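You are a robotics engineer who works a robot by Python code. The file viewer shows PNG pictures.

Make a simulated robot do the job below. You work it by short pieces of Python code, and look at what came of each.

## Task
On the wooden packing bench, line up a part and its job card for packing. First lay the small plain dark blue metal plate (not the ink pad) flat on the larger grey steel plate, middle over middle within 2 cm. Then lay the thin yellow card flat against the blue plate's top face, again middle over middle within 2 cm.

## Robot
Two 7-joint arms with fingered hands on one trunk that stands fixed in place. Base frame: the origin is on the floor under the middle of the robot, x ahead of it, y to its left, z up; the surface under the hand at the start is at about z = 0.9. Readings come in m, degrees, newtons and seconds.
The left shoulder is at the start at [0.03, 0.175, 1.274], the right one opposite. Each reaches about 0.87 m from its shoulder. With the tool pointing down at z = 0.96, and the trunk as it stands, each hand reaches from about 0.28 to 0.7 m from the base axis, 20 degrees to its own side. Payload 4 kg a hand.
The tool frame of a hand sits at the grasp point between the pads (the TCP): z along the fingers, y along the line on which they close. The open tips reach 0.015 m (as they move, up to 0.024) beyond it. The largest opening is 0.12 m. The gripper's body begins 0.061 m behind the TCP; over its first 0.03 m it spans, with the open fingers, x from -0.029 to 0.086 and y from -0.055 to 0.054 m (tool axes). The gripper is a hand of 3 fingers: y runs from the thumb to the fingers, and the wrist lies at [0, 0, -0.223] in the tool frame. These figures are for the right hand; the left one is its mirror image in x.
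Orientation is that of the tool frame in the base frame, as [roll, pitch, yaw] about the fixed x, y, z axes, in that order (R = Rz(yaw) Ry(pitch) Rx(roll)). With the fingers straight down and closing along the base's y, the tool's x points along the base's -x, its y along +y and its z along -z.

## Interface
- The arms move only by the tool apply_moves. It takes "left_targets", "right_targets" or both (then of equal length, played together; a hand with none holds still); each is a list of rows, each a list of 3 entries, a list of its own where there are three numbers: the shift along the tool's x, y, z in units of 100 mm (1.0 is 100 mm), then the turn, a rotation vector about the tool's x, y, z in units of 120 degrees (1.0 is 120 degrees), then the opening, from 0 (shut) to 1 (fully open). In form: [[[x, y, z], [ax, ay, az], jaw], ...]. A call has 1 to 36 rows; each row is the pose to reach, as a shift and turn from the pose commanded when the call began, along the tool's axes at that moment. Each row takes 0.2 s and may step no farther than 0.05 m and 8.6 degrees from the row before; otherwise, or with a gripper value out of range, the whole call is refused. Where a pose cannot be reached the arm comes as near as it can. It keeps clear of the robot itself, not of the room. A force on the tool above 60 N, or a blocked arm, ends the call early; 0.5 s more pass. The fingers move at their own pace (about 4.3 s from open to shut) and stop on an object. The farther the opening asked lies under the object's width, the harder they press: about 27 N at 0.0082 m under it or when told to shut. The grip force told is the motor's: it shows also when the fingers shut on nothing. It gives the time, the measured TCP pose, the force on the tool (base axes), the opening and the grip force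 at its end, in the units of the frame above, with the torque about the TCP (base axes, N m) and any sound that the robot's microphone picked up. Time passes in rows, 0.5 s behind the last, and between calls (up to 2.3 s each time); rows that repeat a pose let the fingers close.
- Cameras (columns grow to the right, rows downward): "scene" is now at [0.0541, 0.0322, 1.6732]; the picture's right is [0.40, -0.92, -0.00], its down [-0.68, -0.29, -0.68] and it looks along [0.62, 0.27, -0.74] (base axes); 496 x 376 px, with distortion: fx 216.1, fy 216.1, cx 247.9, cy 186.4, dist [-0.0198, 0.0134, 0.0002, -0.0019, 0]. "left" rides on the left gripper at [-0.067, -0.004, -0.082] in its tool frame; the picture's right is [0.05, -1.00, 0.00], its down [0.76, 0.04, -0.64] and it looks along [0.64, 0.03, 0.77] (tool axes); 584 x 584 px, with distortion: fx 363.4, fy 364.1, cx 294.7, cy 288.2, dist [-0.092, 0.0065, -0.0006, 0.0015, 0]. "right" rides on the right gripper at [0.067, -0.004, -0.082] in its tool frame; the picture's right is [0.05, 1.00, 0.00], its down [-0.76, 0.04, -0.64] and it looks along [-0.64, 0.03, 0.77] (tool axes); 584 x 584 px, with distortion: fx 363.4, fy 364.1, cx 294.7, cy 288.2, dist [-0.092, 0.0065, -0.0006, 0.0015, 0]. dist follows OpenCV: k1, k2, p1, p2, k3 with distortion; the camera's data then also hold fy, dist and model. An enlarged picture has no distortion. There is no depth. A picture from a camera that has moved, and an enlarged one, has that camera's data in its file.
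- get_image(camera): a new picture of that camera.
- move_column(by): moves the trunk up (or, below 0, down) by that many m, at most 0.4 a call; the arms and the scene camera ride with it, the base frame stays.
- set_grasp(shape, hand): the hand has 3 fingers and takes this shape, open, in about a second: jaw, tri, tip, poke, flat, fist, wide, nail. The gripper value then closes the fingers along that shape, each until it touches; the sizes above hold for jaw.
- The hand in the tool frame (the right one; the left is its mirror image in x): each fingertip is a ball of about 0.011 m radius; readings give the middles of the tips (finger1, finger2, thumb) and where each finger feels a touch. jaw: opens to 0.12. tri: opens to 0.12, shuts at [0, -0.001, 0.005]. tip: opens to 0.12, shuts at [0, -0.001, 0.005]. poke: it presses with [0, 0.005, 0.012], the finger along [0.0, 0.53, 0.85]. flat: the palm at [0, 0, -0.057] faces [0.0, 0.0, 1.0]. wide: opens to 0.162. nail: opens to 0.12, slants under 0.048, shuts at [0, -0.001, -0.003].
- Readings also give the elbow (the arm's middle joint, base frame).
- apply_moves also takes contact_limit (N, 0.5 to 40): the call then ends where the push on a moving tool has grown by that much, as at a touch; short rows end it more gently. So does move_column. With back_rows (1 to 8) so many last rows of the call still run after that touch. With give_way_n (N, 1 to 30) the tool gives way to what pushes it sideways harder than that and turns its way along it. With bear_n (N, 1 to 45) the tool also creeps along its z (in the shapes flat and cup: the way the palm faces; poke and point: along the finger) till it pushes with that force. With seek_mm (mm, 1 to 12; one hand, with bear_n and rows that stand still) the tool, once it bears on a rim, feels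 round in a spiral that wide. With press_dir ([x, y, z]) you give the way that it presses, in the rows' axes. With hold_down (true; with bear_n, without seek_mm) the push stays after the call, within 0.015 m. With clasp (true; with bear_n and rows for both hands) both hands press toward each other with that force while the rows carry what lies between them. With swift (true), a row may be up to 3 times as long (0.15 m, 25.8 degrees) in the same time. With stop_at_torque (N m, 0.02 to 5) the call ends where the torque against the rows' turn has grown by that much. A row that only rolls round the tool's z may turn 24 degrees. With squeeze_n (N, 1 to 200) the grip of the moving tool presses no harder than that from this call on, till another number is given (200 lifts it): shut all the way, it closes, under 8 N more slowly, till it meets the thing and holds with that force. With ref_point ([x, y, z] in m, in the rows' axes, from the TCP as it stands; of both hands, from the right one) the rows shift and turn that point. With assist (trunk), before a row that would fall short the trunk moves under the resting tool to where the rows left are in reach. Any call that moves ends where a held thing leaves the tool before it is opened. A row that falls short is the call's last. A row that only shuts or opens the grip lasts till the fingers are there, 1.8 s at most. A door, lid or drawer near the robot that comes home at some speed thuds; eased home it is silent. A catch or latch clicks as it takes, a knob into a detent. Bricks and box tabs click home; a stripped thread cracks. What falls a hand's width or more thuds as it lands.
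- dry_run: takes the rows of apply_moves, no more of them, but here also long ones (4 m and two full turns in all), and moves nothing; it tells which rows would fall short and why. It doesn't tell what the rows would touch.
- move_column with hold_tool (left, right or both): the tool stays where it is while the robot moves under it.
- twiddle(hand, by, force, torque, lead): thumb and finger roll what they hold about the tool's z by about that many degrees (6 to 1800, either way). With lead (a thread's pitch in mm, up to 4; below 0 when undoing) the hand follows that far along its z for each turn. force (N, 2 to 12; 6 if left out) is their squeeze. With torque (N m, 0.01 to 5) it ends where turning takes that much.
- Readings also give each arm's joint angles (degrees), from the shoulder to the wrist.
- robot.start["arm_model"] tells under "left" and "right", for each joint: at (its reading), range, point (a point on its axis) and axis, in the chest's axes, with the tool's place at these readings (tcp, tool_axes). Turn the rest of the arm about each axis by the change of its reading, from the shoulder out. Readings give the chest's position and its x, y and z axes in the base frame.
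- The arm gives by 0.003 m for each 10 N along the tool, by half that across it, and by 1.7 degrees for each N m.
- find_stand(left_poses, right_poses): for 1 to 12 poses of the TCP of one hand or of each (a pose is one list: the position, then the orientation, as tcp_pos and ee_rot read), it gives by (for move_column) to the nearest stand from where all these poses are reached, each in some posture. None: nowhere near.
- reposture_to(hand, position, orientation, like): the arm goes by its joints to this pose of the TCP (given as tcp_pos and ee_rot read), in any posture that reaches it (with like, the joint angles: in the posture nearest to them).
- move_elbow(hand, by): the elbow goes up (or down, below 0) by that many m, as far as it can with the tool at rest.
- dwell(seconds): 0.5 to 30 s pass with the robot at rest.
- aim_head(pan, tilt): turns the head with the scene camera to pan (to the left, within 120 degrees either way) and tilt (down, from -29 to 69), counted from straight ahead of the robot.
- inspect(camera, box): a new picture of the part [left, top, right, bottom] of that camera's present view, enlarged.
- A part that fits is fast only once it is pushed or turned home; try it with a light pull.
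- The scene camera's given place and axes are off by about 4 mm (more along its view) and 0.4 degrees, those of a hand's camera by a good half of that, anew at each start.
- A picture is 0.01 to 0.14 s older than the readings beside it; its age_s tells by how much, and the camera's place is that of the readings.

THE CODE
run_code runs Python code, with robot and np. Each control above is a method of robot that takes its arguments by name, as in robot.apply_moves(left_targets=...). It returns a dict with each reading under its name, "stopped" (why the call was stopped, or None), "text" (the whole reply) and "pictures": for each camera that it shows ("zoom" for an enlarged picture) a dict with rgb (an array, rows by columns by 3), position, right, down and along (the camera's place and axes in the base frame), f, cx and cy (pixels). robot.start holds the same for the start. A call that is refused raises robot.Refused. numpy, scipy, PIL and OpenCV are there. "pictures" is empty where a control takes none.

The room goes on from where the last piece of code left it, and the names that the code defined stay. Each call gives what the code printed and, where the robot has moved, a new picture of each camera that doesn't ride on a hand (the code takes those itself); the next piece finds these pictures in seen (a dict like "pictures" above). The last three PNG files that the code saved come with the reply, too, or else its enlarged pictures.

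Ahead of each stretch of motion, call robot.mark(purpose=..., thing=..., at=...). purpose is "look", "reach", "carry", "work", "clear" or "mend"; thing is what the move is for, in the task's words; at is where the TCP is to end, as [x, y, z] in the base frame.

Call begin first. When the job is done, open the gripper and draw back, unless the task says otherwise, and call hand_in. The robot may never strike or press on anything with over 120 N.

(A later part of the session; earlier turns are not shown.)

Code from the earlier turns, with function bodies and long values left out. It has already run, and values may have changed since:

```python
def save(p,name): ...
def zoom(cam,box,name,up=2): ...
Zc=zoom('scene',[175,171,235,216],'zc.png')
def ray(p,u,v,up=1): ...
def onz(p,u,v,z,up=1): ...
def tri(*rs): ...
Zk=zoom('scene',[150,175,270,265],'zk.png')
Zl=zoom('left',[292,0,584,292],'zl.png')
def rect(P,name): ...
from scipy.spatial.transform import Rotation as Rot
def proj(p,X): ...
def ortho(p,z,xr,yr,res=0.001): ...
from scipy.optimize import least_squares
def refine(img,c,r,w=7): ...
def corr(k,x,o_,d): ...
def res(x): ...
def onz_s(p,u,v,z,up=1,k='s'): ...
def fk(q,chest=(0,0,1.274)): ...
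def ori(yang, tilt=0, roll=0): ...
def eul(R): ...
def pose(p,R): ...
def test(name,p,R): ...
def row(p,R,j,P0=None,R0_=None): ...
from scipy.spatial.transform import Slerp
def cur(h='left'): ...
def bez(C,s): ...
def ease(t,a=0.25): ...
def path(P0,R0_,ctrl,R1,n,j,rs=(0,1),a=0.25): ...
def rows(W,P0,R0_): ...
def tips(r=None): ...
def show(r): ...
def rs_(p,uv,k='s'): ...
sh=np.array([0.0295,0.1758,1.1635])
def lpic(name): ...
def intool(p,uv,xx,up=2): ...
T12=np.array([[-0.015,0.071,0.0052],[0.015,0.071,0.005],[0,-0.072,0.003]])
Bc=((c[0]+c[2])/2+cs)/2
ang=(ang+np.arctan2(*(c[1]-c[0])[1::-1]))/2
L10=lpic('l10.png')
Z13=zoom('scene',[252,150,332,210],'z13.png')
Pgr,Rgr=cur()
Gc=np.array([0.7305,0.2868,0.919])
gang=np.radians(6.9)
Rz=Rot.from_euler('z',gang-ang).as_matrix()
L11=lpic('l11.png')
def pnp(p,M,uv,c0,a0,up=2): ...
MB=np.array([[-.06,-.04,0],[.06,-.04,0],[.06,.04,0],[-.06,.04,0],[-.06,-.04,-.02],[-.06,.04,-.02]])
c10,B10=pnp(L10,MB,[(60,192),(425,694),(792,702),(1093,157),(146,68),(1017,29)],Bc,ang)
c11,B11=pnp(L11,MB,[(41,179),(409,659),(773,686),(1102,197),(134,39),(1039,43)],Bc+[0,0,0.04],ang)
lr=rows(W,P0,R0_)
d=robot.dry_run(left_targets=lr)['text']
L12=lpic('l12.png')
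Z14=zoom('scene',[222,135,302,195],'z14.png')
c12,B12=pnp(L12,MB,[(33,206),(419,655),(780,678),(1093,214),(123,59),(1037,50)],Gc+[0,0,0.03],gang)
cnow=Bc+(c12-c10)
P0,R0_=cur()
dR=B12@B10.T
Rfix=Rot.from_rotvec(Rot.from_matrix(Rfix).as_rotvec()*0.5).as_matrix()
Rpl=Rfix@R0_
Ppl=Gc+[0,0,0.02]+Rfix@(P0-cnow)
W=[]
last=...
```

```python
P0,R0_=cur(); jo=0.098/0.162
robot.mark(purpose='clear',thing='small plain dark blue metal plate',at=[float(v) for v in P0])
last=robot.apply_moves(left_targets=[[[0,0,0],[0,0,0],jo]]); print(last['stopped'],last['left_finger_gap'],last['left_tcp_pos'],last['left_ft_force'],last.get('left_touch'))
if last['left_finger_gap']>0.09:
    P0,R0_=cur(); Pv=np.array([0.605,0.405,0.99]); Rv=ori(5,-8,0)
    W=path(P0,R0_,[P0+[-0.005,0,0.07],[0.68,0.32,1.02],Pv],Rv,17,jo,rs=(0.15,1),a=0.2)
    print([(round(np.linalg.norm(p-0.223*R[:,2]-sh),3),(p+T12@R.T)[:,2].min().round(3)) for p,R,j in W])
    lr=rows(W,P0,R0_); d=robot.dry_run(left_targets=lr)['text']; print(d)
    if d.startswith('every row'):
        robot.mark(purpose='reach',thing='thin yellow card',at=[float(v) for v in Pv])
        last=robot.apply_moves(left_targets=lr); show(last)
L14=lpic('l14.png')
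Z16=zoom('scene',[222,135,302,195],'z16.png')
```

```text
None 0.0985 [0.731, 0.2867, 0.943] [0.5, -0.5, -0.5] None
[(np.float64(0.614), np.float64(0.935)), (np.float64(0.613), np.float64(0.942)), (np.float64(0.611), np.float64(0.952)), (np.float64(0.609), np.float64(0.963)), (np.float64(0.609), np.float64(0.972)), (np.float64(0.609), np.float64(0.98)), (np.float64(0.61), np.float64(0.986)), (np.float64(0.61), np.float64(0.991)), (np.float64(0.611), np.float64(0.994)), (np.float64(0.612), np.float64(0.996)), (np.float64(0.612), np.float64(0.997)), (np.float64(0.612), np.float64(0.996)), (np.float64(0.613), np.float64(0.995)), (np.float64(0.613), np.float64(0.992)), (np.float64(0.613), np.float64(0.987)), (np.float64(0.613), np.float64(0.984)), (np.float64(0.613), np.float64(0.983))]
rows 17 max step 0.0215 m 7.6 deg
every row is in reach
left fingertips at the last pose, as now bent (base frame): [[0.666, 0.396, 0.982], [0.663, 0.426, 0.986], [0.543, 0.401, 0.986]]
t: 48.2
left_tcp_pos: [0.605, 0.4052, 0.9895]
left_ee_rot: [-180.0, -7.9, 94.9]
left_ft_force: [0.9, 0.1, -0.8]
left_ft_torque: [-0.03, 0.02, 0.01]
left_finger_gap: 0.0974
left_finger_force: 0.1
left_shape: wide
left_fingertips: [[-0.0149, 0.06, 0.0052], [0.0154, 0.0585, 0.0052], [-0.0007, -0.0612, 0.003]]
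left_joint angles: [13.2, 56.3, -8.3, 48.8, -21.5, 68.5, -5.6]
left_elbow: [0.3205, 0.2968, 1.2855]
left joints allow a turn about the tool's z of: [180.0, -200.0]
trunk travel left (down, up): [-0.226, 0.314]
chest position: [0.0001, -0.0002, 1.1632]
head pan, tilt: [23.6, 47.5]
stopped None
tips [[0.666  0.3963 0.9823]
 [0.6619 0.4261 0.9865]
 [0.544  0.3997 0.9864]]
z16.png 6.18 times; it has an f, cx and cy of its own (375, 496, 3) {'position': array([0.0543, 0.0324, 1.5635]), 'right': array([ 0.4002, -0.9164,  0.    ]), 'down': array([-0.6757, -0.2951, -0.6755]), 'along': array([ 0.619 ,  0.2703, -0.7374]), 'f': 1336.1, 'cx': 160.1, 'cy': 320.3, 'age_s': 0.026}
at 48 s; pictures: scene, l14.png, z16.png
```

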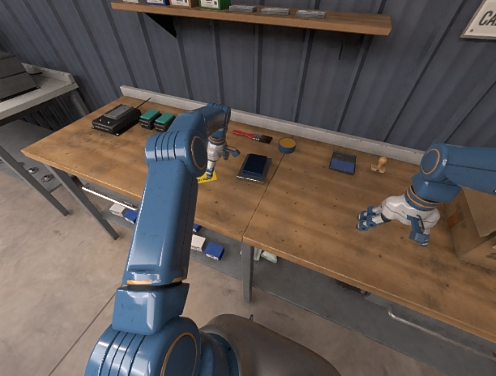

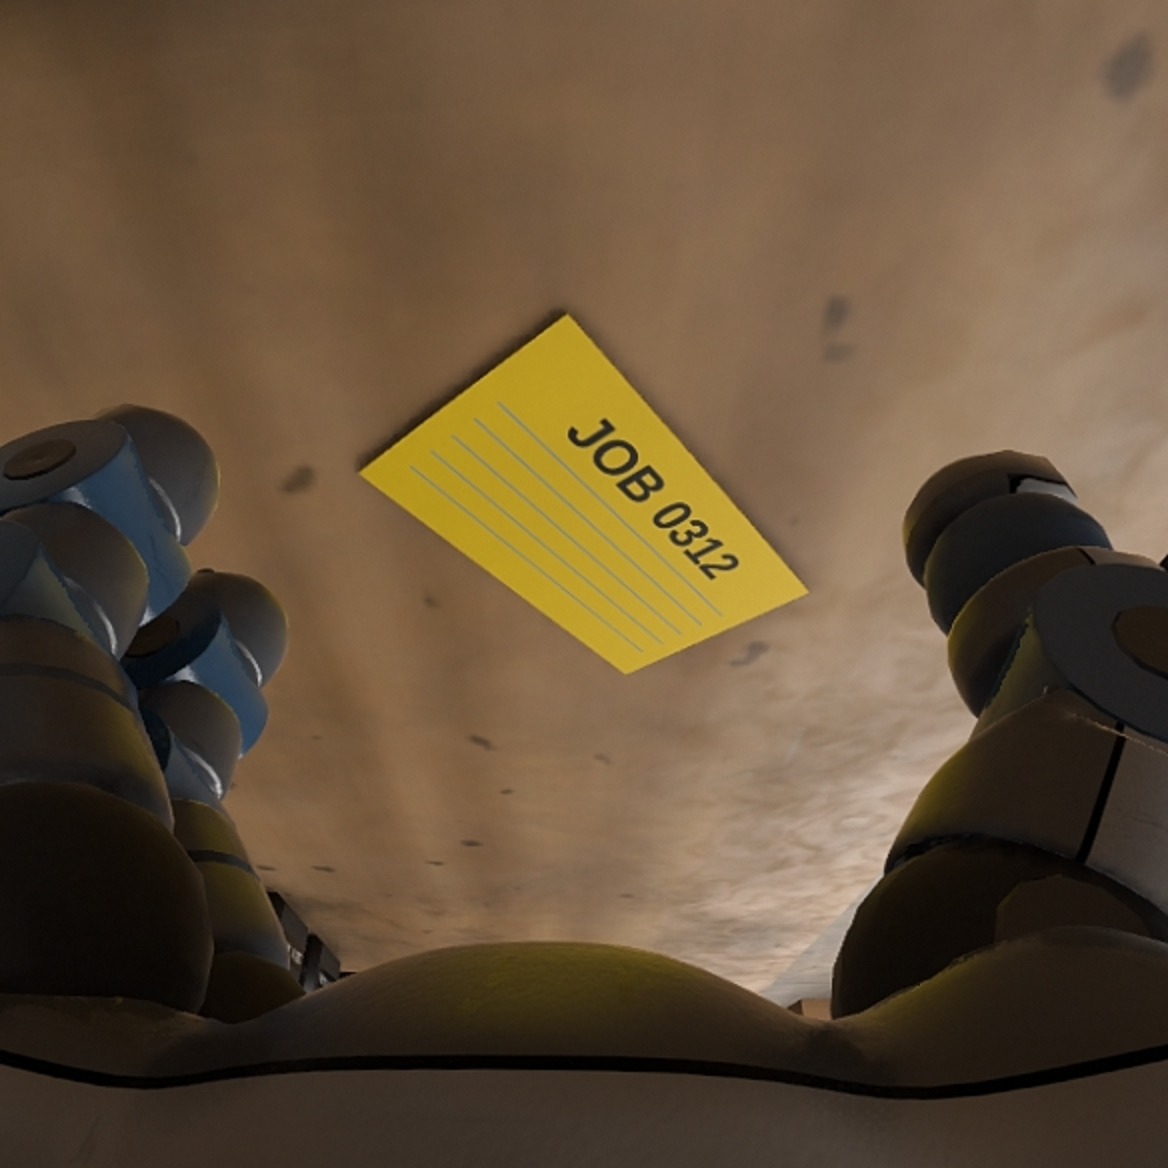

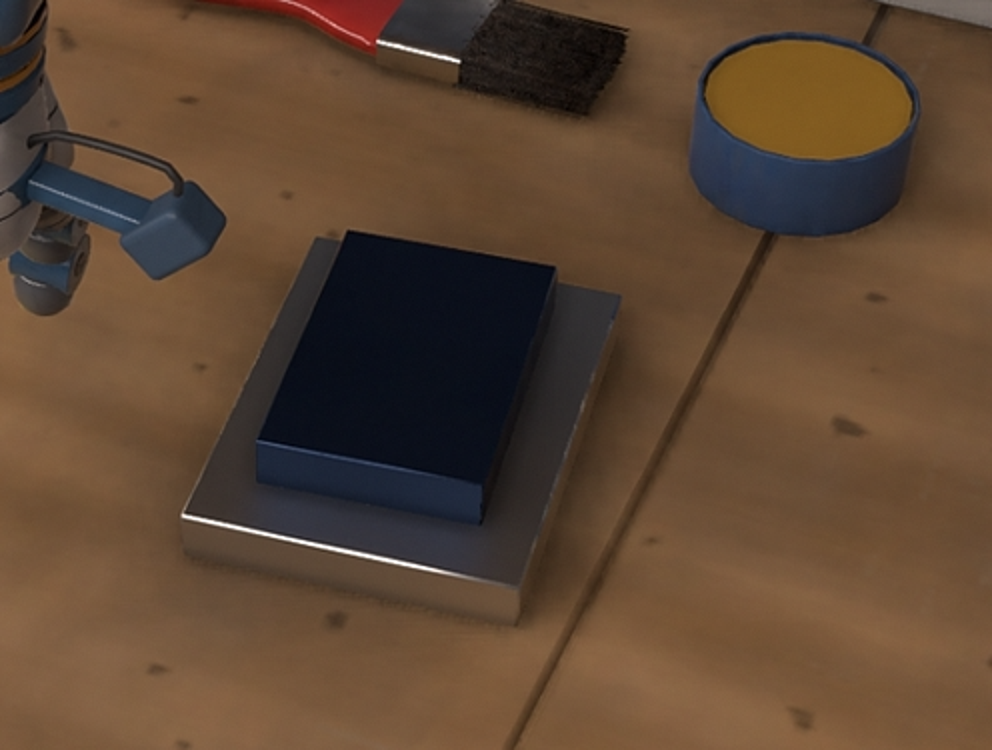

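```python
rect([onz_s(Z16,*uv,0.919,2) for uv in [(181,515),(520,587),(621,296),(316,238)]],'grey')
rect([onz_s(Z16,*uv,0.939,2) for uv in [(257,441),(483,483),(557,266),(347,231)]],'blue')
print(onz_s(Z16,257,480,0.919,2),onz_s(Z16,481,522,0.919,2))
rect([onz(L14,*uv,0.901,2) for uv in [(625,674),(359,472),(567,314),(808,592)]],'card')
for a,b in zip([(625,674),(359,472),(567,314),(808,592)],[(248,319),(683,228),(735,417),(279,517)]): print(tri(ray(L14,*a,2),rs_(Zc,b)))
for a,b in zip([(297,480),(431,600),(750,654),(837,312)],[(698,185),(490,204),(188,449),(625,587)]): print('knot',tri(ray(L14,*a,2),rs_(Zc,b)))
Z17=zoom('left',[240,130,330,220],'z17.png')
Z18=zoom('left',[160,190,230,260],'z18.png')
```

```text
grey [[0.6446 0.3375 0.919 ]
 [0.6589 0.218  0.919 ]
 [0.8167 0.2365 0.919 ]
 [0.8027 0.3552 0.919 ]] centre [0.7307 0.2868 0.919 ]
  side 0.1203 ang -83.2
  side 0.1590 ang 6.7
  side 0.1195 ang 96.8
  side 0.1591 ang -173.6
blue [[0.6697 0.3197 0.939 ]
 [0.6812 0.241  0.939 ]
 [0.8    0.2574 0.939 ]
 [0.788  0.3363 0.939 ]] centre [0.7347 0.2886 0.939 ]
  side 0.0796 ang -81.7
  side 0.1200 ang 7.9
  side 0.0798 ang 98.7
  side 0.1195 ang -172.0
[0.671  0.3206 0.919 ] [0.6827 0.2413 0.919 ]
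card [[0.5865 0.5626 0.901 ]
 [0.6696 0.4633 0.901 ]
 [0.6104 0.4136 0.901 ]
 [0.5272 0.5125 0.901 ]] centre [0.5984 0.488  0.901 ]
  side 0.1294 ang -50.1
  side 0.0774 ang -140.0
  side 0.1293 ang 130.0
  side 0.0776 ang 40.2
(array([0.5862, 0.5634, 0.9   ]), [np.float64(0.00042886581263463646), np.float64(0.0004288658126347171)])
(array([0.6711, 0.4666, 0.8968]), [np.float64(0.0001747380584015508), np.float64(0.00017473805840155686)])
(array([0.6104, 0.4154, 0.8983]), [np.float64(0.0003891779797712252), np.float64(0.00038917797977119136)])
(array([0.5268, 0.5134, 0.9002]), [np.float64(5.807955119604193e-05), np.float64(5.8079551195982524e-05)])
knot (array([0.6929, 0.4742, 0.8918]), [np.float64(0.0003153755522145613), np.float64(0.00031537555221450325)])
knot (array([0.6574, 0.5254, 0.896 ]), [np.float64(0.0002689291226377268), np.float64(0.00026892912263780643)])
knot (array([0.5389, 0.5523, 0.898 ]), [np.float64(0.00026827101025163433), np.float64(0.00026827101025173213)])
knot (array([0.5446, 0.4132, 0.8982]), [np.float64(0.0010066050131377795), np.float64(0.0010066050131377908)])
z17.png 6.29 times; it has an f, cx and cy of its own (584, 584, 3) {'position': array([0.6087, 0.3283, 1.0615]), 'right': array([-0.9995, -0.0316,  0.007 ]), 'down': array([-0.016 ,  0.6687,  0.7434]), 'along': array([-0.0282,  0.7429, -0.6688]), 'f': 2286.9, 'cx': 355.1, 'cy': 1013.3, 'age_s': 0.048}
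z18.png 8.03 times; it has an f, cx and cy of its own (584, 584, 3) {'position': array([0.6087, 0.3283, 1.0615]), 'right': array([-0.9995, -0.0316,  0.007 ]), 'down': array([-0.016 ,  0.6687,  0.7434]), 'along': array([-0.0282,  0.7429, -0.6688]), 'f': 2919.0, 'cx': 1105.5, 'cy': 807.3, 'age_s': 0.048}
at 48 s; pictures: z17.png, z18.png
```

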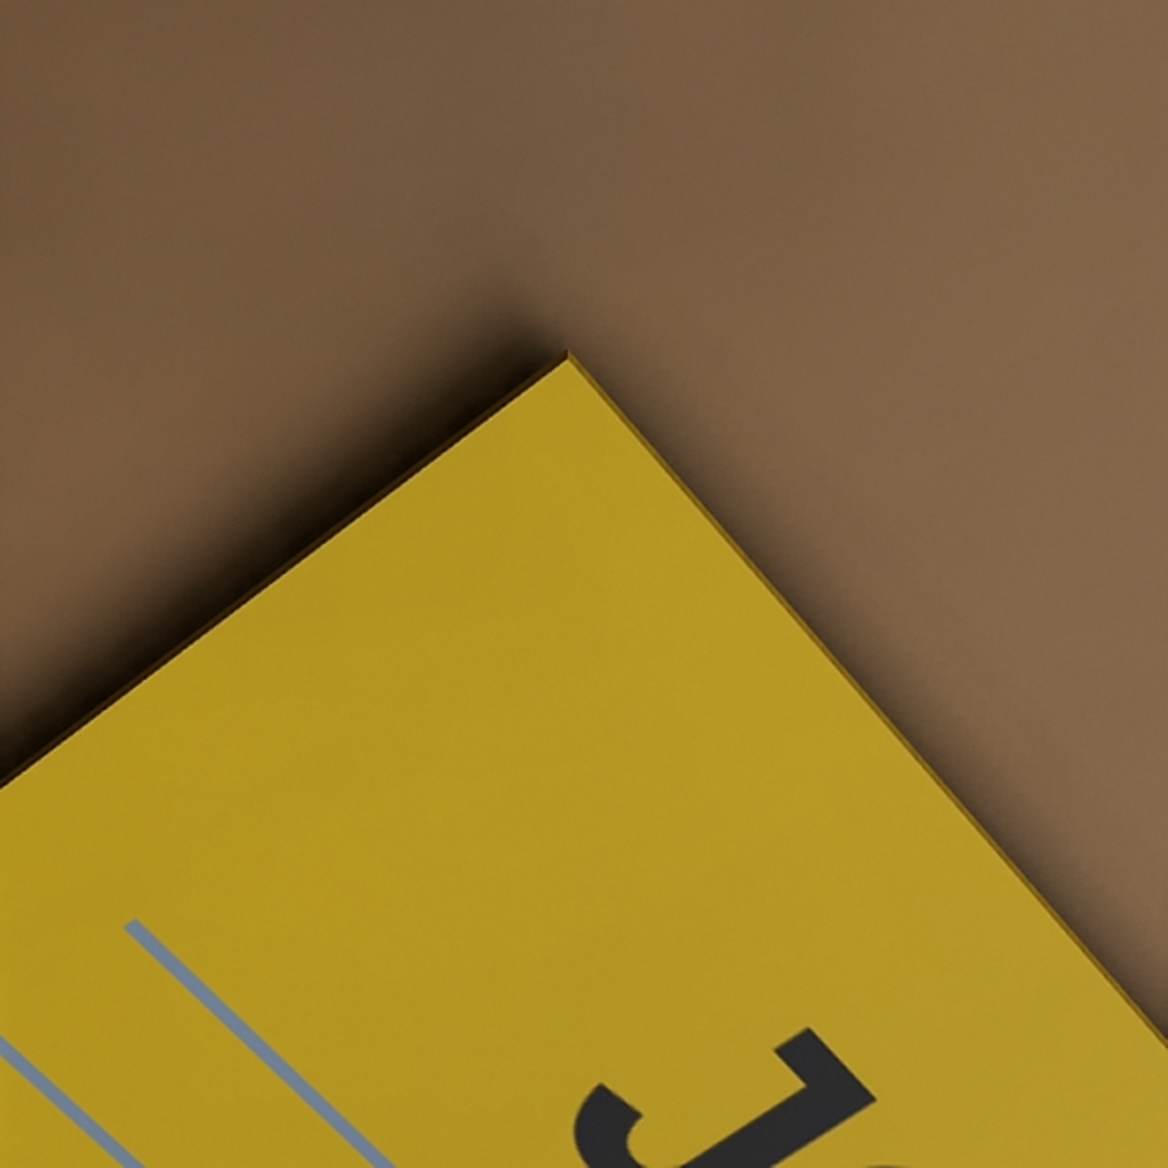

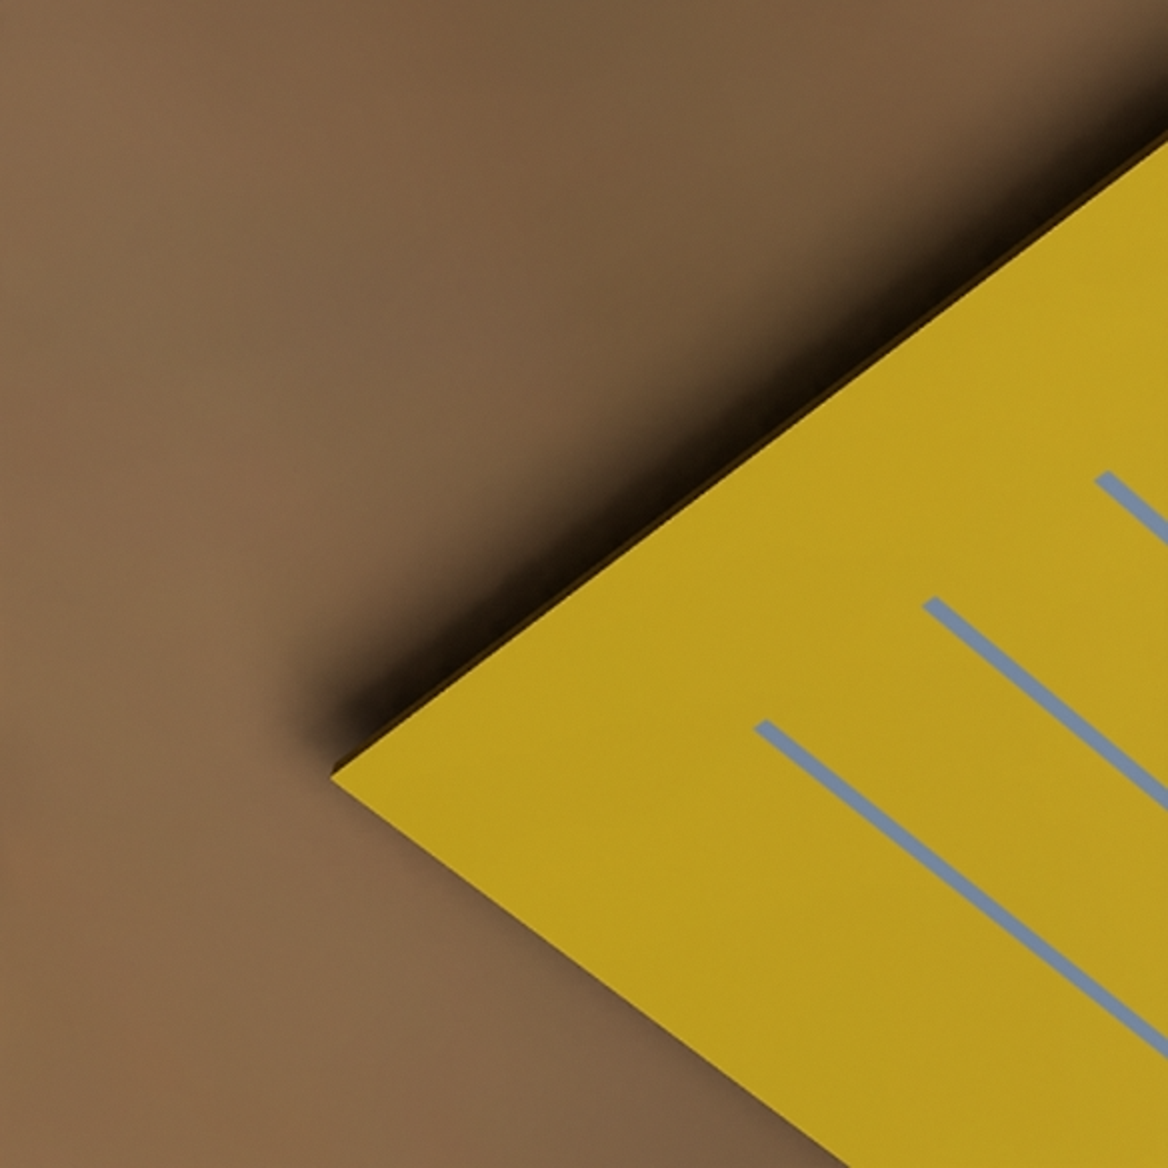

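```python
Cc=np.array([0.598,0.4885,0.9003]); js=0.13/0.162
Rs=ori(40,0,2.5); fm=np.array([0.0003,0.076,0.002])
Fs=Cc+0.02*np.array([np.cos(np.radians(-50)),np.sin(np.radians(-50)),0])+[0,0,0.0145]
Ps=Fs-Rs@fm
P0,R0_=cur()
W=path(P0,R0_,[Ps+[0,0,0.05],Ps],Rs,10,js,rs=(0,0.9),a=0.35)
lr=rows(W,P0,R0_); d=robot.dry_run(left_targets=lr)['text']; print(d)
if d.startswith('every row'):
    robot.mark(purpose='reach',thing='thin yellow card',at=[float(v) for v in Ps])
    last=robot.apply_moves(left_targets=lr); show(last)
L15=lpic('l15.png')
# bench edge from the first left picture and the first scene picture
print([onz(Zl,*uv,0.899,2) for uv in [(10,648),(450,622),(900,601)]])
print([onz_s(Zk,*uv,0.899,2) for uv in [(10,321),(400,479),(740,624)]])
```

```text
rows 10 max step 0.0145 m 6.2 deg
every row is in reach
left fingertips at the last pose, as now bent (base frame): [[0.609, 0.451, 0.912], [0.589, 0.474, 0.912], [0.506, 0.385, 0.919]]
t: 50.5
left_tcp_pos: [0.5538, 0.4242, 0.9192]
left_ee_rot: [-177.6, -0.2, 130.0]
left_ft_force: [0.7, 0.0, 0.3]
left_ft_torque: [0.01, 0.01, 0.0]
left_finger_gap: 0.1299
left_finger_force: 0.2
left_shape: wide
left_fingertips: [[-0.0147, 0.0756, 0.0021], [0.0153, 0.0748, 0.002], [0.0004, -0.0758, 0.0005]]
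left_joint angles: [19.6, 54.7, -11.1, 60.9, -10.0, 58.9, 19.5]
left_elbow: [0.303, 0.3308, 1.2828]
left joints allow a turn about the tool's z of: [210.0, -180.0]
trunk travel left (down, up): [-0.226, 0.314]
chest position: [0.0, -0.0002, 1.1632]
head pan, tilt: [23.6, 47.5]
stopped None
tips [[0.621  0.4614 0.9139]
 [0.6011 0.4839 0.9141]
 [0.4955 0.3758 0.9219]]
[array([0.403 , 0.4559, 0.899 ]), array([0.4033, 0.3366, 0.899 ]), array([0.4022, 0.2172, 0.899 ])]
[array([0.4018, 0.6423, 0.899 ]), array([0.4024, 0.4006, 0.899 ]), array([0.3996, 0.2137, 0.899 ])]
at 51 s; pictures: scene, l15.png
```

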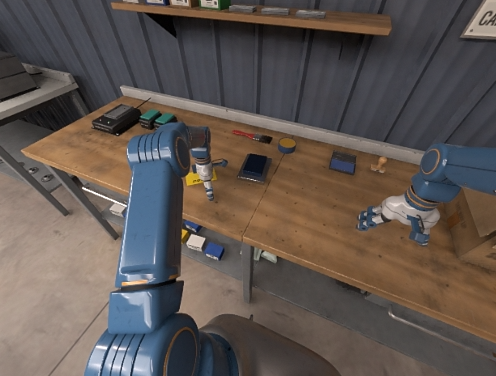

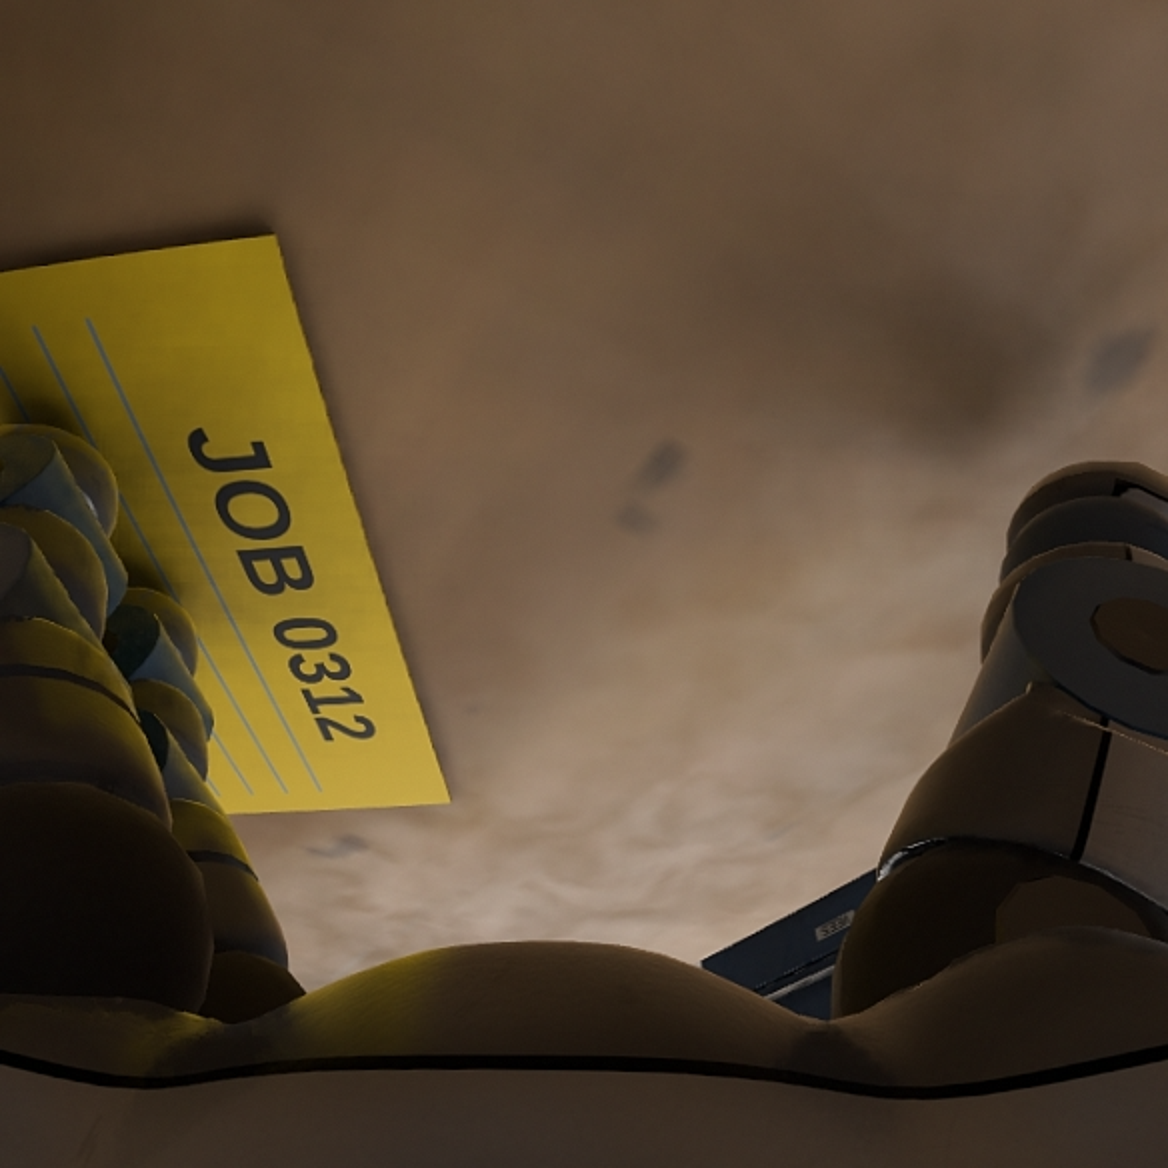

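```python
P0,R0_=cur(); dz=np.array([0,0,-0.004]); W=[(P0+dz*s,R0_,js) for s in (0.5,0.9,1.0)]; n=16
C1=np.array([0.48,0.452,Cc[2]])
for i in range(1,n+1):
    s=ease(i/n,0.3); Rz=Rot.from_euler('z',50*s,degrees=True).as_matrix()
    W.append((Cc+(C1-Cc)*s+Rz@(P0-Cc)+dz,Rz@R0_,js))
lr=rows(W,P0,R0_); d=robot.dry_run(left_targets=lr)['text']; print(d)
if d.startswith('every row'):
    robot.mark(purpose='work',thing='thin yellow card',at=[float(v) for v in W[-1][0]])
    last=robot.apply_moves(left_targets=lr,bear_n=4,press_dir=[float(v) for v in R0_.T@np.array([0,0,-1.])]); show(last)
L16=lpic('l16.png')
```

```text
rows 19 max step 0.0073 m 4.5 deg
every row is in reach
left fingertips at the last pose, as now bent (base frame): [[0.515, 0.452, 0.91], [0.485, 0.452, 0.91], [0.5, 0.301, 0.919]]
t: 54.8
left_tcp_pos: [0.5001, 0.3776, 0.9165]
left_ee_rot: [-177.9, 0.2, 179.7]
left_ft_force: [0.3, -0.4, 2.7]
left_ft_torque: [0.25, 0.0, -0.07]
left_finger_gap: 0.1306
left_finger_force: 0.1
left_shape: wide
left_fingertips: [[-0.0147, 0.0756, 0.0021], [0.0164, 0.0749, 0.0019], [0.0004, -0.0758, 0.0005]]
left_touch: [[-0.0142, 0.075, 0.011], [0.016, 0.0755, 0.0109], -]
left_joint angles: [8.2, 45.5, -23.8, 86.6, 0.8, 42.6, 64.8]
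left_elbow: [0.2857, 0.2969, 1.3422]
left joints allow a turn about the tool's z of: [280.0, -140.0]
trunk travel left (down, up): [-0.226, 0.314]
chest position: [-0.0002, -0.0006, 1.1632]
head pan, tilt: [23.6, 47.5]
stopped None
tips [[0.5152 0.453  0.9117]
 [0.4841 0.4525 0.9118]
 [0.4993 0.3018 0.9188]]
at 55 s; pictures: scene, l16.png
```

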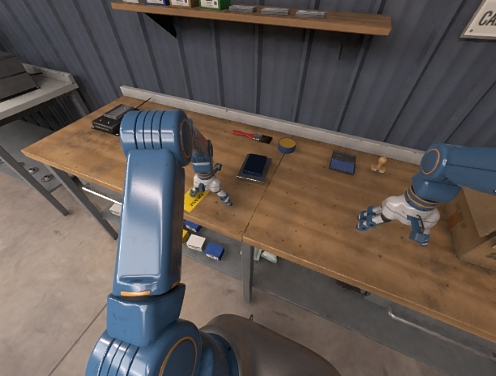

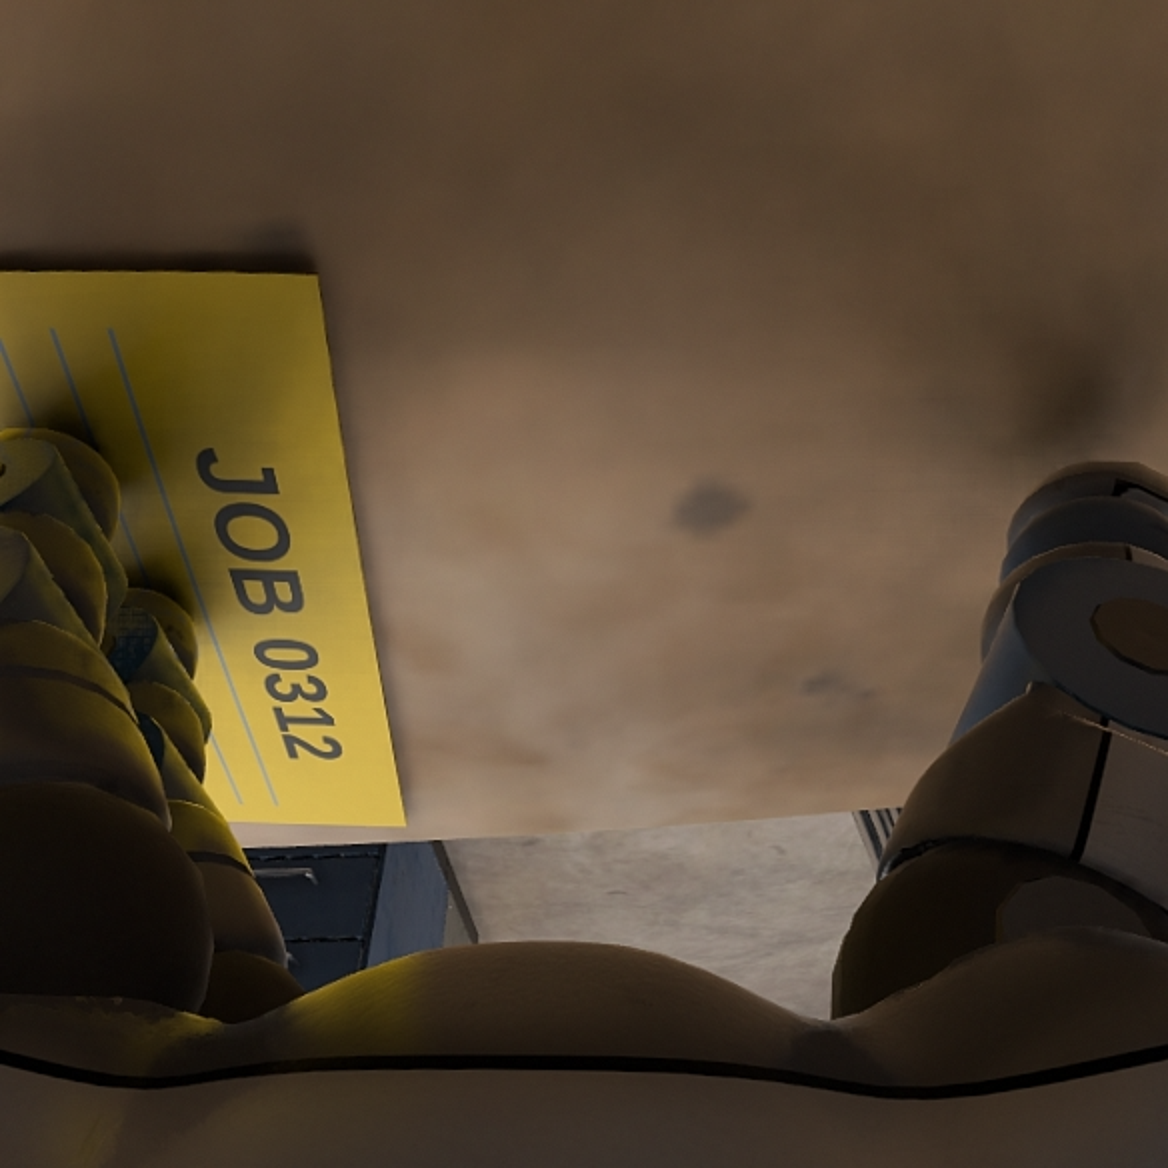

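```python
Z19=zoom('scene',[170,172,240,225],'z19.png')
for z in [0.900,0.902]:
    a,b=onz(L15,275,235,z,2),onz(L15,451,803,z,2); print(z,'before',a,b,np.linalg.norm(a-b),np.degrees(np.arctan2(*(b-a)[1::-1])))
    a,b=onz(L16,317,275,z,2),onz(L16,405,826,z,2); print(z,'now',a,b,np.linalg.norm(a-b),np.degrees(np.arctan2(*(b-a)[1::-1])))
print([onz(L16,*uv,0.899,2) for uv in [(260,847),(550,834),(890,807)]])
print(tri(ray(L15,275,235,2),ray(L14,567,314,2)),tri(ray(L15,451,803,2),ray(L14,808,592,2)))
print('knot',onz(L16,710,507,0.8995,2))
```

```text
z19.png 7.07 times; it has an f, cx and cy of its own (375, 496, 3) {'position': array([0.0539, 0.0318, 1.5636]), 'right': array([ 0.4002, -0.9164, -0.0003]), 'down': array([-0.6756, -0.2948, -0.6758]), 'along': array([ 0.6192,  0.2706, -0.7371]), 'f': 1526.8, 'cx': 551.1, 'cy': 102.0, 'age_s': 0.044}
0.9 before [0.6112 0.4147 0.9   ] [0.5259 0.5157 0.9   ] 0.1321214910775225 130.17948670936477
0.9 now [0.5399 0.4107 0.9   ] [0.4071 0.4287 0.9   ] 0.13393320835469036 172.28423622853697
0.902 before [0.6109 0.4139 0.902 ] [0.5273 0.5129 0.902 ] 0.12952067432402792 130.1794867093648
0.902 now [0.5404 0.41   0.902 ] [0.4104 0.4277 0.902 ] 0.13124108356364128 172.28423622853697
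[array([0.3981, 0.4706, 0.899 ]), array([0.3981, 0.3929, 0.899 ]), array([0.3989, 0.3044, 0.899 ])]
(array([0.6106, 0.4137, 0.9015]), [np.float64(0.0004686223857707296), np.float64(0.00046862238577014074)]) (array([0.5299, 0.5069, 0.9061]), [np.float64(0.0002539968810347022), np.float64(0.00025399688103467836)])
knot [0.4972 0.3565 0.8995]
at 55 s; pictures: z19.png
```

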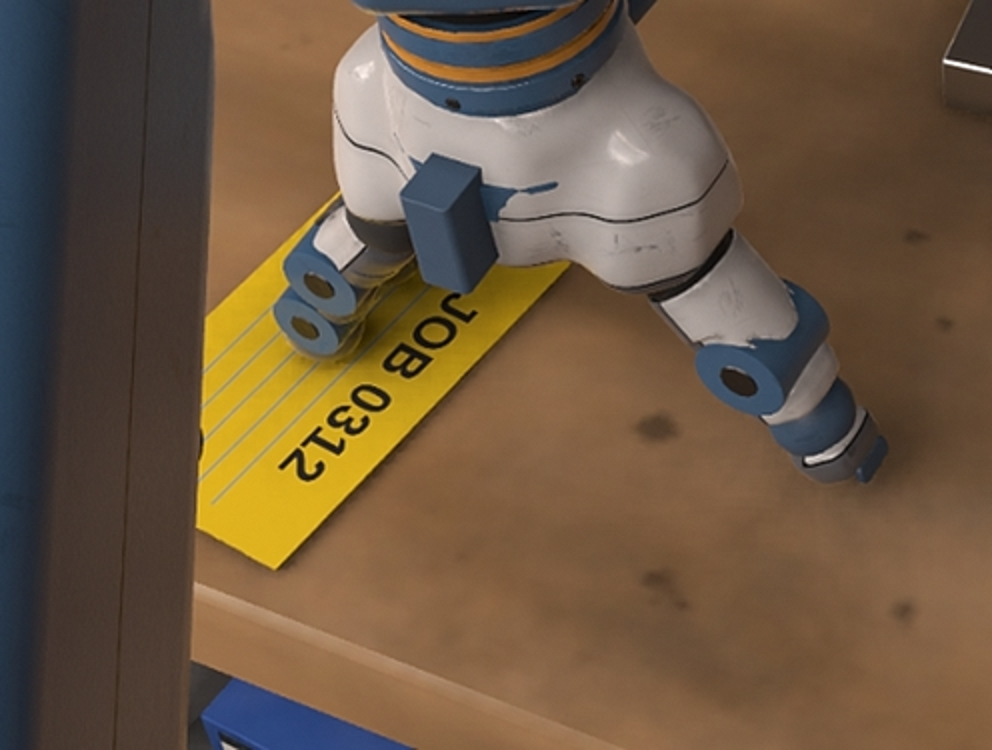

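```python
print('card corner',onz_s(Z19,275,569,0.902,2),onz_s(Z19,571,263,0.902,2))
print('knot',onz_s(Z19,657,427,0.8995,2))
print('top of bevel',onz_s(Z19,197,582,0.8995,2),'foot of bevel',onz_s(Z19,197,599,0.8955,2))
for z in [0.86,0.865,0.87]: print('bottom edge',onz_s(Z19,192,660,z,2))
Z20=zoom('scene',[180,204,210,226],'z20.png')
```

```text
card corner [0.4138 0.4254 0.902 ] [0.5407 0.4085 0.902 ]
knot [0.4987 0.3569 0.8995]
top of bevel [0.4033 0.4436 0.8995] foot of bevel [0.4007 0.4428 0.8955]
bottom edge [0.4012 0.4538 0.86  ]
bottom edge [0.3987 0.4508 0.865 ]
bottom edge [0.3963 0.4479 0.87  ]
z20.png 15.66 times; it has an f, cx and cy of its own (375, 496, 3) {'position': array([0.0539, 0.0318, 1.5636]), 'right': array([ 0.4002, -0.9164, -0.0003]), 'down': array([-0.6756, -0.2948, -0.6758]), 'along': array([ 0.6192,  0.2706, -0.7371]), 'f': 3384.8, 'cx': 1076.5, 'cy': -260.8, 'age_s': 0.044}
at 55 s; pictures: z20.png
```

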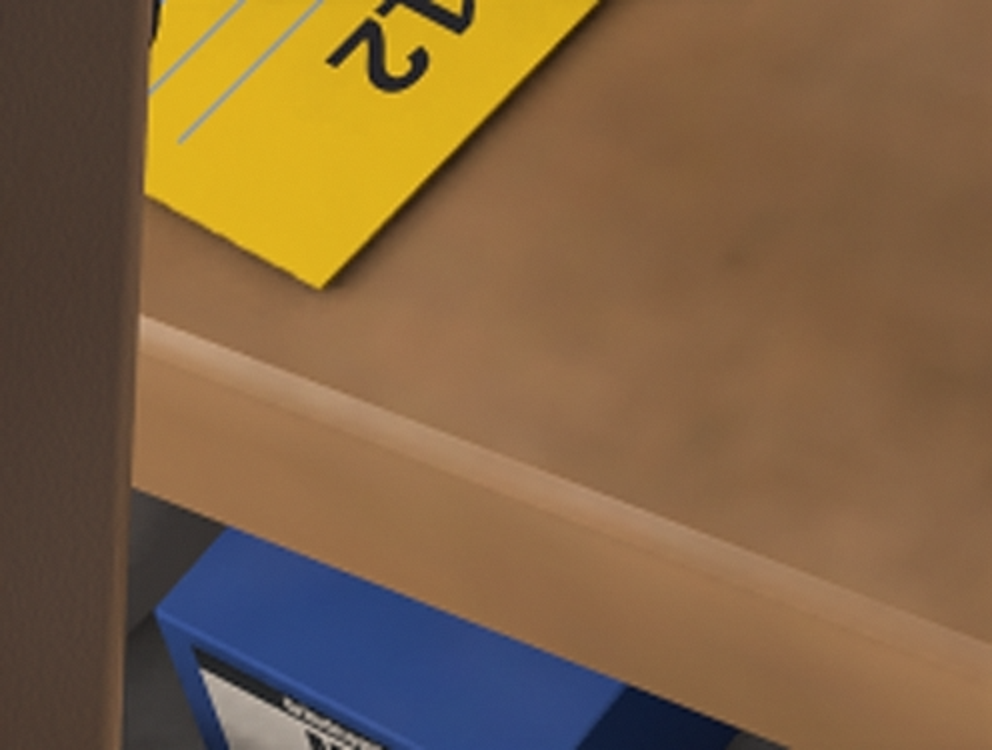

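```python
Cc=np.array([0.4818,0.4555,0.902]); C2=np.array([0.4148,0.432,0.902])
P0,R0_=cur(); n=11; W=[]
for i in range(1,n+1):
    s=ease(i/n,0.35); Rz=Rot.from_euler('z',8.5*s,degrees=True).as_matrix()
    W.append((Cc+(C2-Cc)*s+Rz@(P0-Cc),Rz@R0_,js))
lr=rows(W,P0,R0_); d=robot.dry_run(left_targets=lr)['text']; print(d)
if d.startswith('every row'):
    robot.mark(purpose='work',thing='thin yellow card',at=[float(v) for v in W[-1][0]])
    last=robot.apply_moves(left_targets=lr,bear_n=4,press_dir=[float(v) for v in R0_.T@np.array([0,0,-1.])]); show(last)
L17=lpic('l17.png')
Z21=zoom('scene',[160,180,240,240],'z21.png')
```

```text
rows 11 max step 0.0083 m 1.2 deg
every row is in reach
left fingertips at the last pose, as now bent (base frame): [[0.448, 0.434, 0.909], [0.418, 0.429, 0.909], [0.456, 0.282, 0.918]]
t: 57.5
left_tcp_pos: [0.4449, 0.3575, 0.9157]
left_ee_rot: [-178.1, 0.1, -171.8]
left_ft_force: [0.7, 0.3, 2.7]
left_ft_torque: [0.24, 0.07, 0.0]
left_finger_gap: 0.1283
left_finger_force: 0.0
left_shape: wide
left_fingertips: [[-0.0146, 0.0759, 0.0018], [0.0155, 0.0762, 0.002], [0.0004, -0.0758, 0.0005]]
left_touch: [[-0.0145, 0.076, 0.011], [0.0164, 0.0757, 0.0112], -]
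left_joint angles: [3.6, 39.1, -28.0, 102.8, 1.7, 33.5, 72.0]
left_elbow: [0.2638, 0.2864, 1.3794]
left joints allow a turn about the tool's z of: [290.0, -150.0]
trunk travel left (down, up): [-0.226, 0.314]
chest position: [-0.0002, -0.0006, 1.1633]
head pan, tilt: [23.6, 47.5]
stopped None
tips [[0.4485 0.4346 0.9114]
 [0.4187 0.4306 0.9111]
 [0.4553 0.2824 0.9177]]
z21.png 6.19 times; it has an f, cx and cy of its own (375, 496, 3) {'position': array([0.0538, 0.0319, 1.5636]), 'right': array([ 0.4002, -0.9164, -0.0002]), 'down': array([-0.6755, -0.2948, -0.6758]), 'along': array([ 0.6193,  0.2706, -0.7371]), 'f': 1337.5, 'cx': 544.6, 'cy': 41.2, 'age_s': 0.031}
at 57 s; pictures: scene, l17.png, z21.png
```

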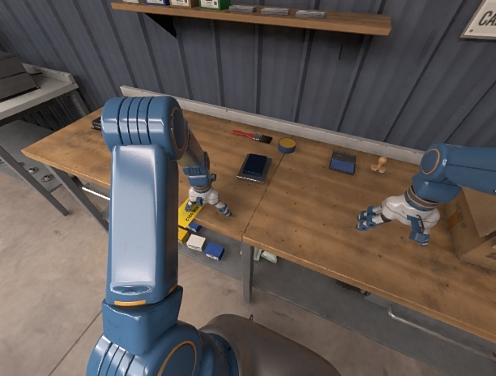

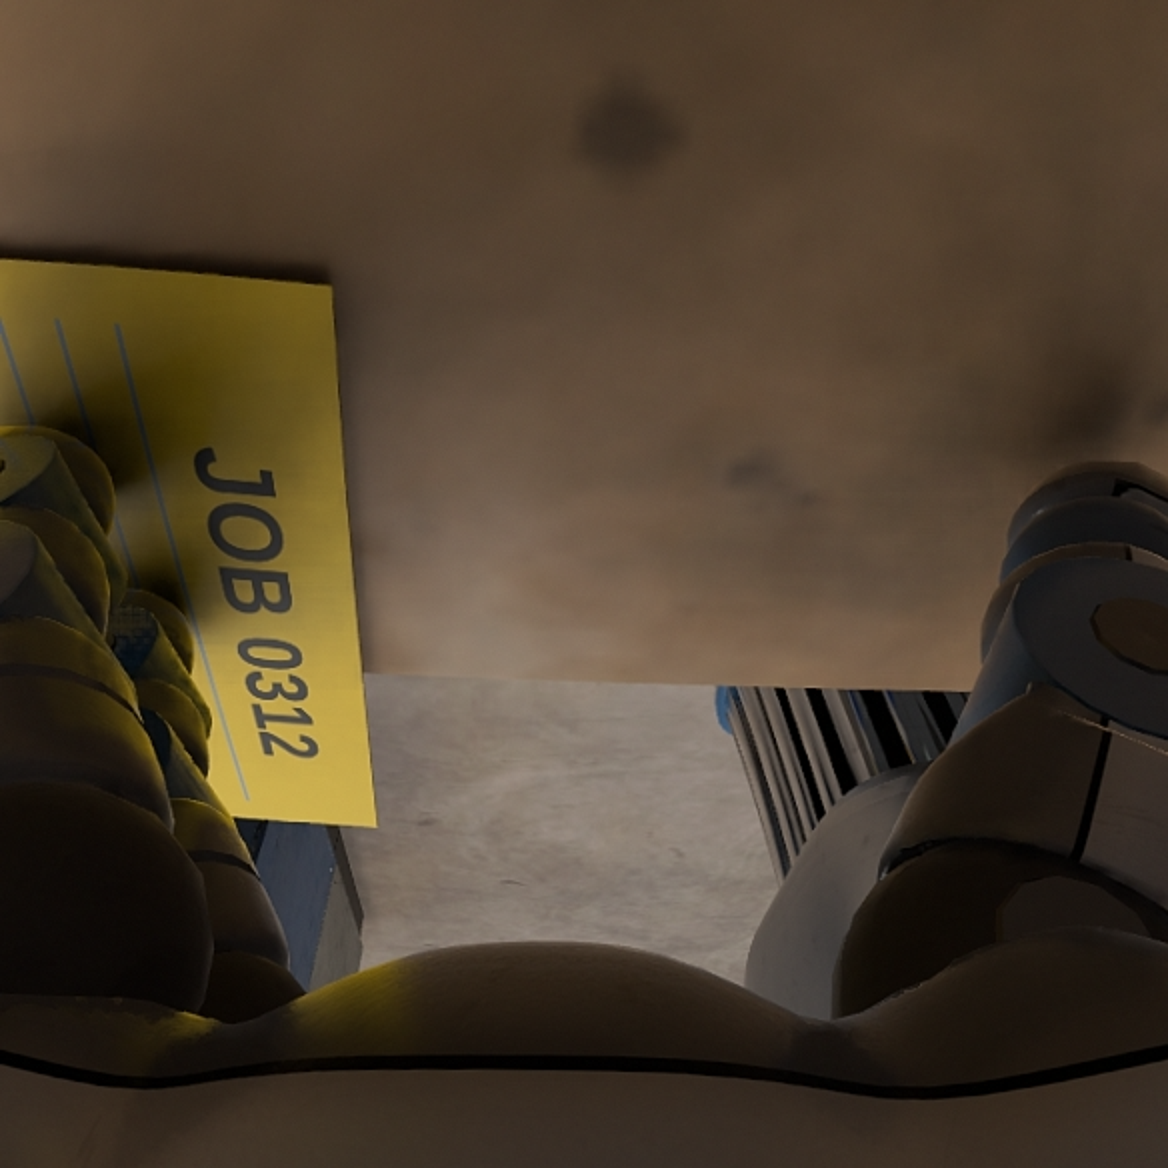

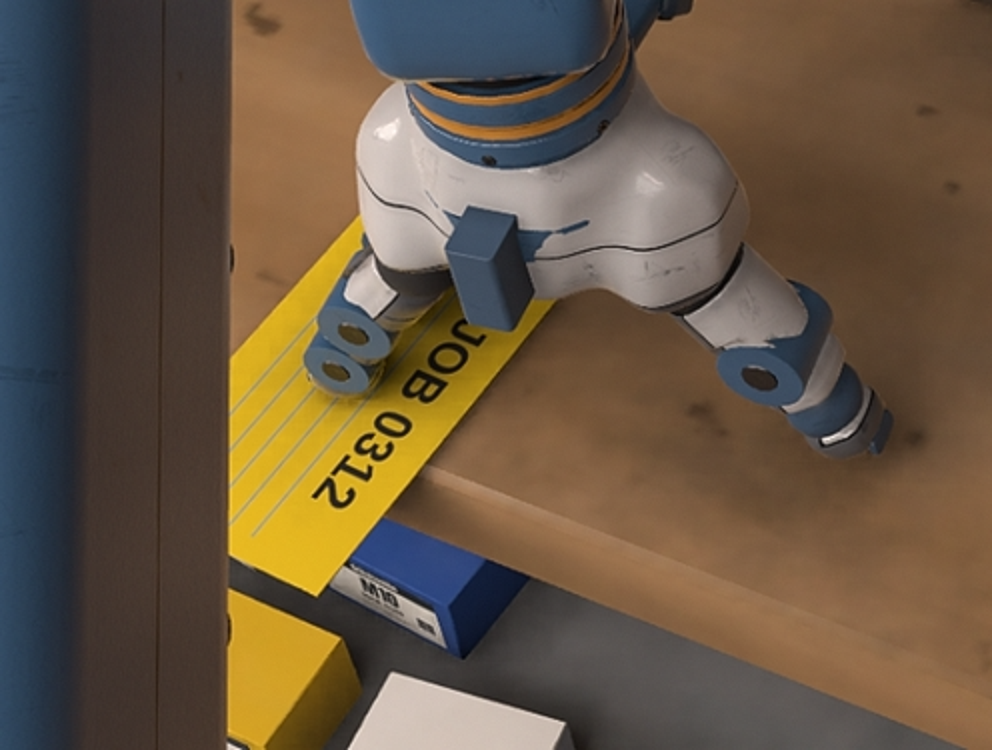

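```python
a,b=onz(L17,331,286,0.902,2),onz(L17,377,827,0.902,2); print(a,b,np.linalg.norm(a-b),np.degrees(np.arctan2(*(b-a)[1::-1])))
b2=onz_s(Z21,318,597,0.902,2); e=onz_s(Z21,553,302,0.902,2); f1,f2=onz_s(Z21,232,358,0.902,2),onz_s(Z21,357,218,0.902,2)
ca=np.arctan2(*(e-b2)[1::-1]); ul=np.array([np.cos(ca),np.sin(ca),0]); un=np.array([-ul[1],ul[0],0])
print(b2,np.degrees(ca),'width',(f1-b2)@un,(f2-b2)@un,'length',(a-b2)@ul,tri(ray(L17,377,827,2),rs_(Z21,(318,597))))
Cc=(a+b2)/2+0.0382*un; print('centre',Cc)
P0,R0_=cur(); jc=0.094/0.162
Rc2=ori(90+np.degrees(ca),9.5,-0.8); Pp=Cc-0.041*ul+[0,0,0.026]
W=path(P0,R0_,[P0+[0,0,0.035],Pp+[0.005,-0.005,0.03],Pp],Rc2,11,lambda t:js if t<0.2 else jc,rs=(0.08,0.95),a=0.35)
lr=rows(W,P0,R0_); d=robot.dry_run(left_targets=lr)['text']; print(d)
if d.startswith('every row') and Cc[0]>0.411:
    robot.mark(purpose='reach',thing='thin yellow card',at=[float(Pp[0]),float(Pp[1]),0.907])
    last=robot.apply_moves(left_targets=lr); show(last)
L18=lpic('l18.png')
Z22=zoom('scene',[150,180,230,240],'z22.png')
```

```text
[0.4794 0.3941 0.902 ] [0.3508 0.4011 0.902 ] 0.1288133150514508 176.88456111889923
[0.3504 0.3989 0.902 ] -2.7270311932880316 width 0.07646251232881028 0.0761319314498745 length 0.12907785628829066 (array([0.3508, 0.4003, 0.9015]), [np.float64(0.0009897470019942071), np.float64(0.000989747001994071)])
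centre [0.4167 0.4347 0.902 ]
rows 11 max step 0.0213 m 2.3 deg
every row is in reach
left fingertips at the last pose, as now bent (base frame): [[0.394, 0.512, 0.926], [0.363, 0.513, 0.921], [0.372, 0.36, 0.925]]
t: 60.1
left_tcp_pos: [0.3746, 0.4361, 0.9263]
left_ee_rot: [179.9, 9.2, 177.7]
left_ft_force: [-0.4, 0.0, -0.3]
left_ft_torque: [0.01, -0.01, 0.0]
left_finger_gap: 0.0951
left_finger_force: 0.0
left_shape: wide
left_fingertips: [[-0.0148, 0.0585, 0.0046], [0.015, 0.0577, 0.0049], [0.0, -0.0591, 0.0044]]
left_joint angles: [21.7, 26.8, -21.3, 114.9, 1.0, 20.1, 46.0]
left_elbow: [0.1914, 0.3463, 1.4011]
left joints allow a turn about the tool's z of: [270.0, -180.0]
trunk travel left (down, up): [-0.226, 0.314]
chest position: [-0.0002, -0.0004, 1.1632]
head pan, tilt: [23.6, 47.5]
stopped None
tips [[0.3923 0.4939 0.9242]
 [0.3629 0.4943 0.9192]
 [0.3729 0.377  0.9219]]
z22.png 6.19 times; it has an f, cx and cy of its own (375, 496, 3) {'position': array([0.0539, 0.0321, 1.5636]), 'right': array([ 0.4002, -0.9164, -0.0001]), 'down': array([-0.6756, -0.295 , -0.6757]), 'along': array([ 0.6192,  0.2705, -0.7372]), 'f': 1337.5, 'cx': 606.5, 'cy': 41.0, 'age_s': 0.035}
at 60 s; pictures: scene, l18.png, z22.png
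```

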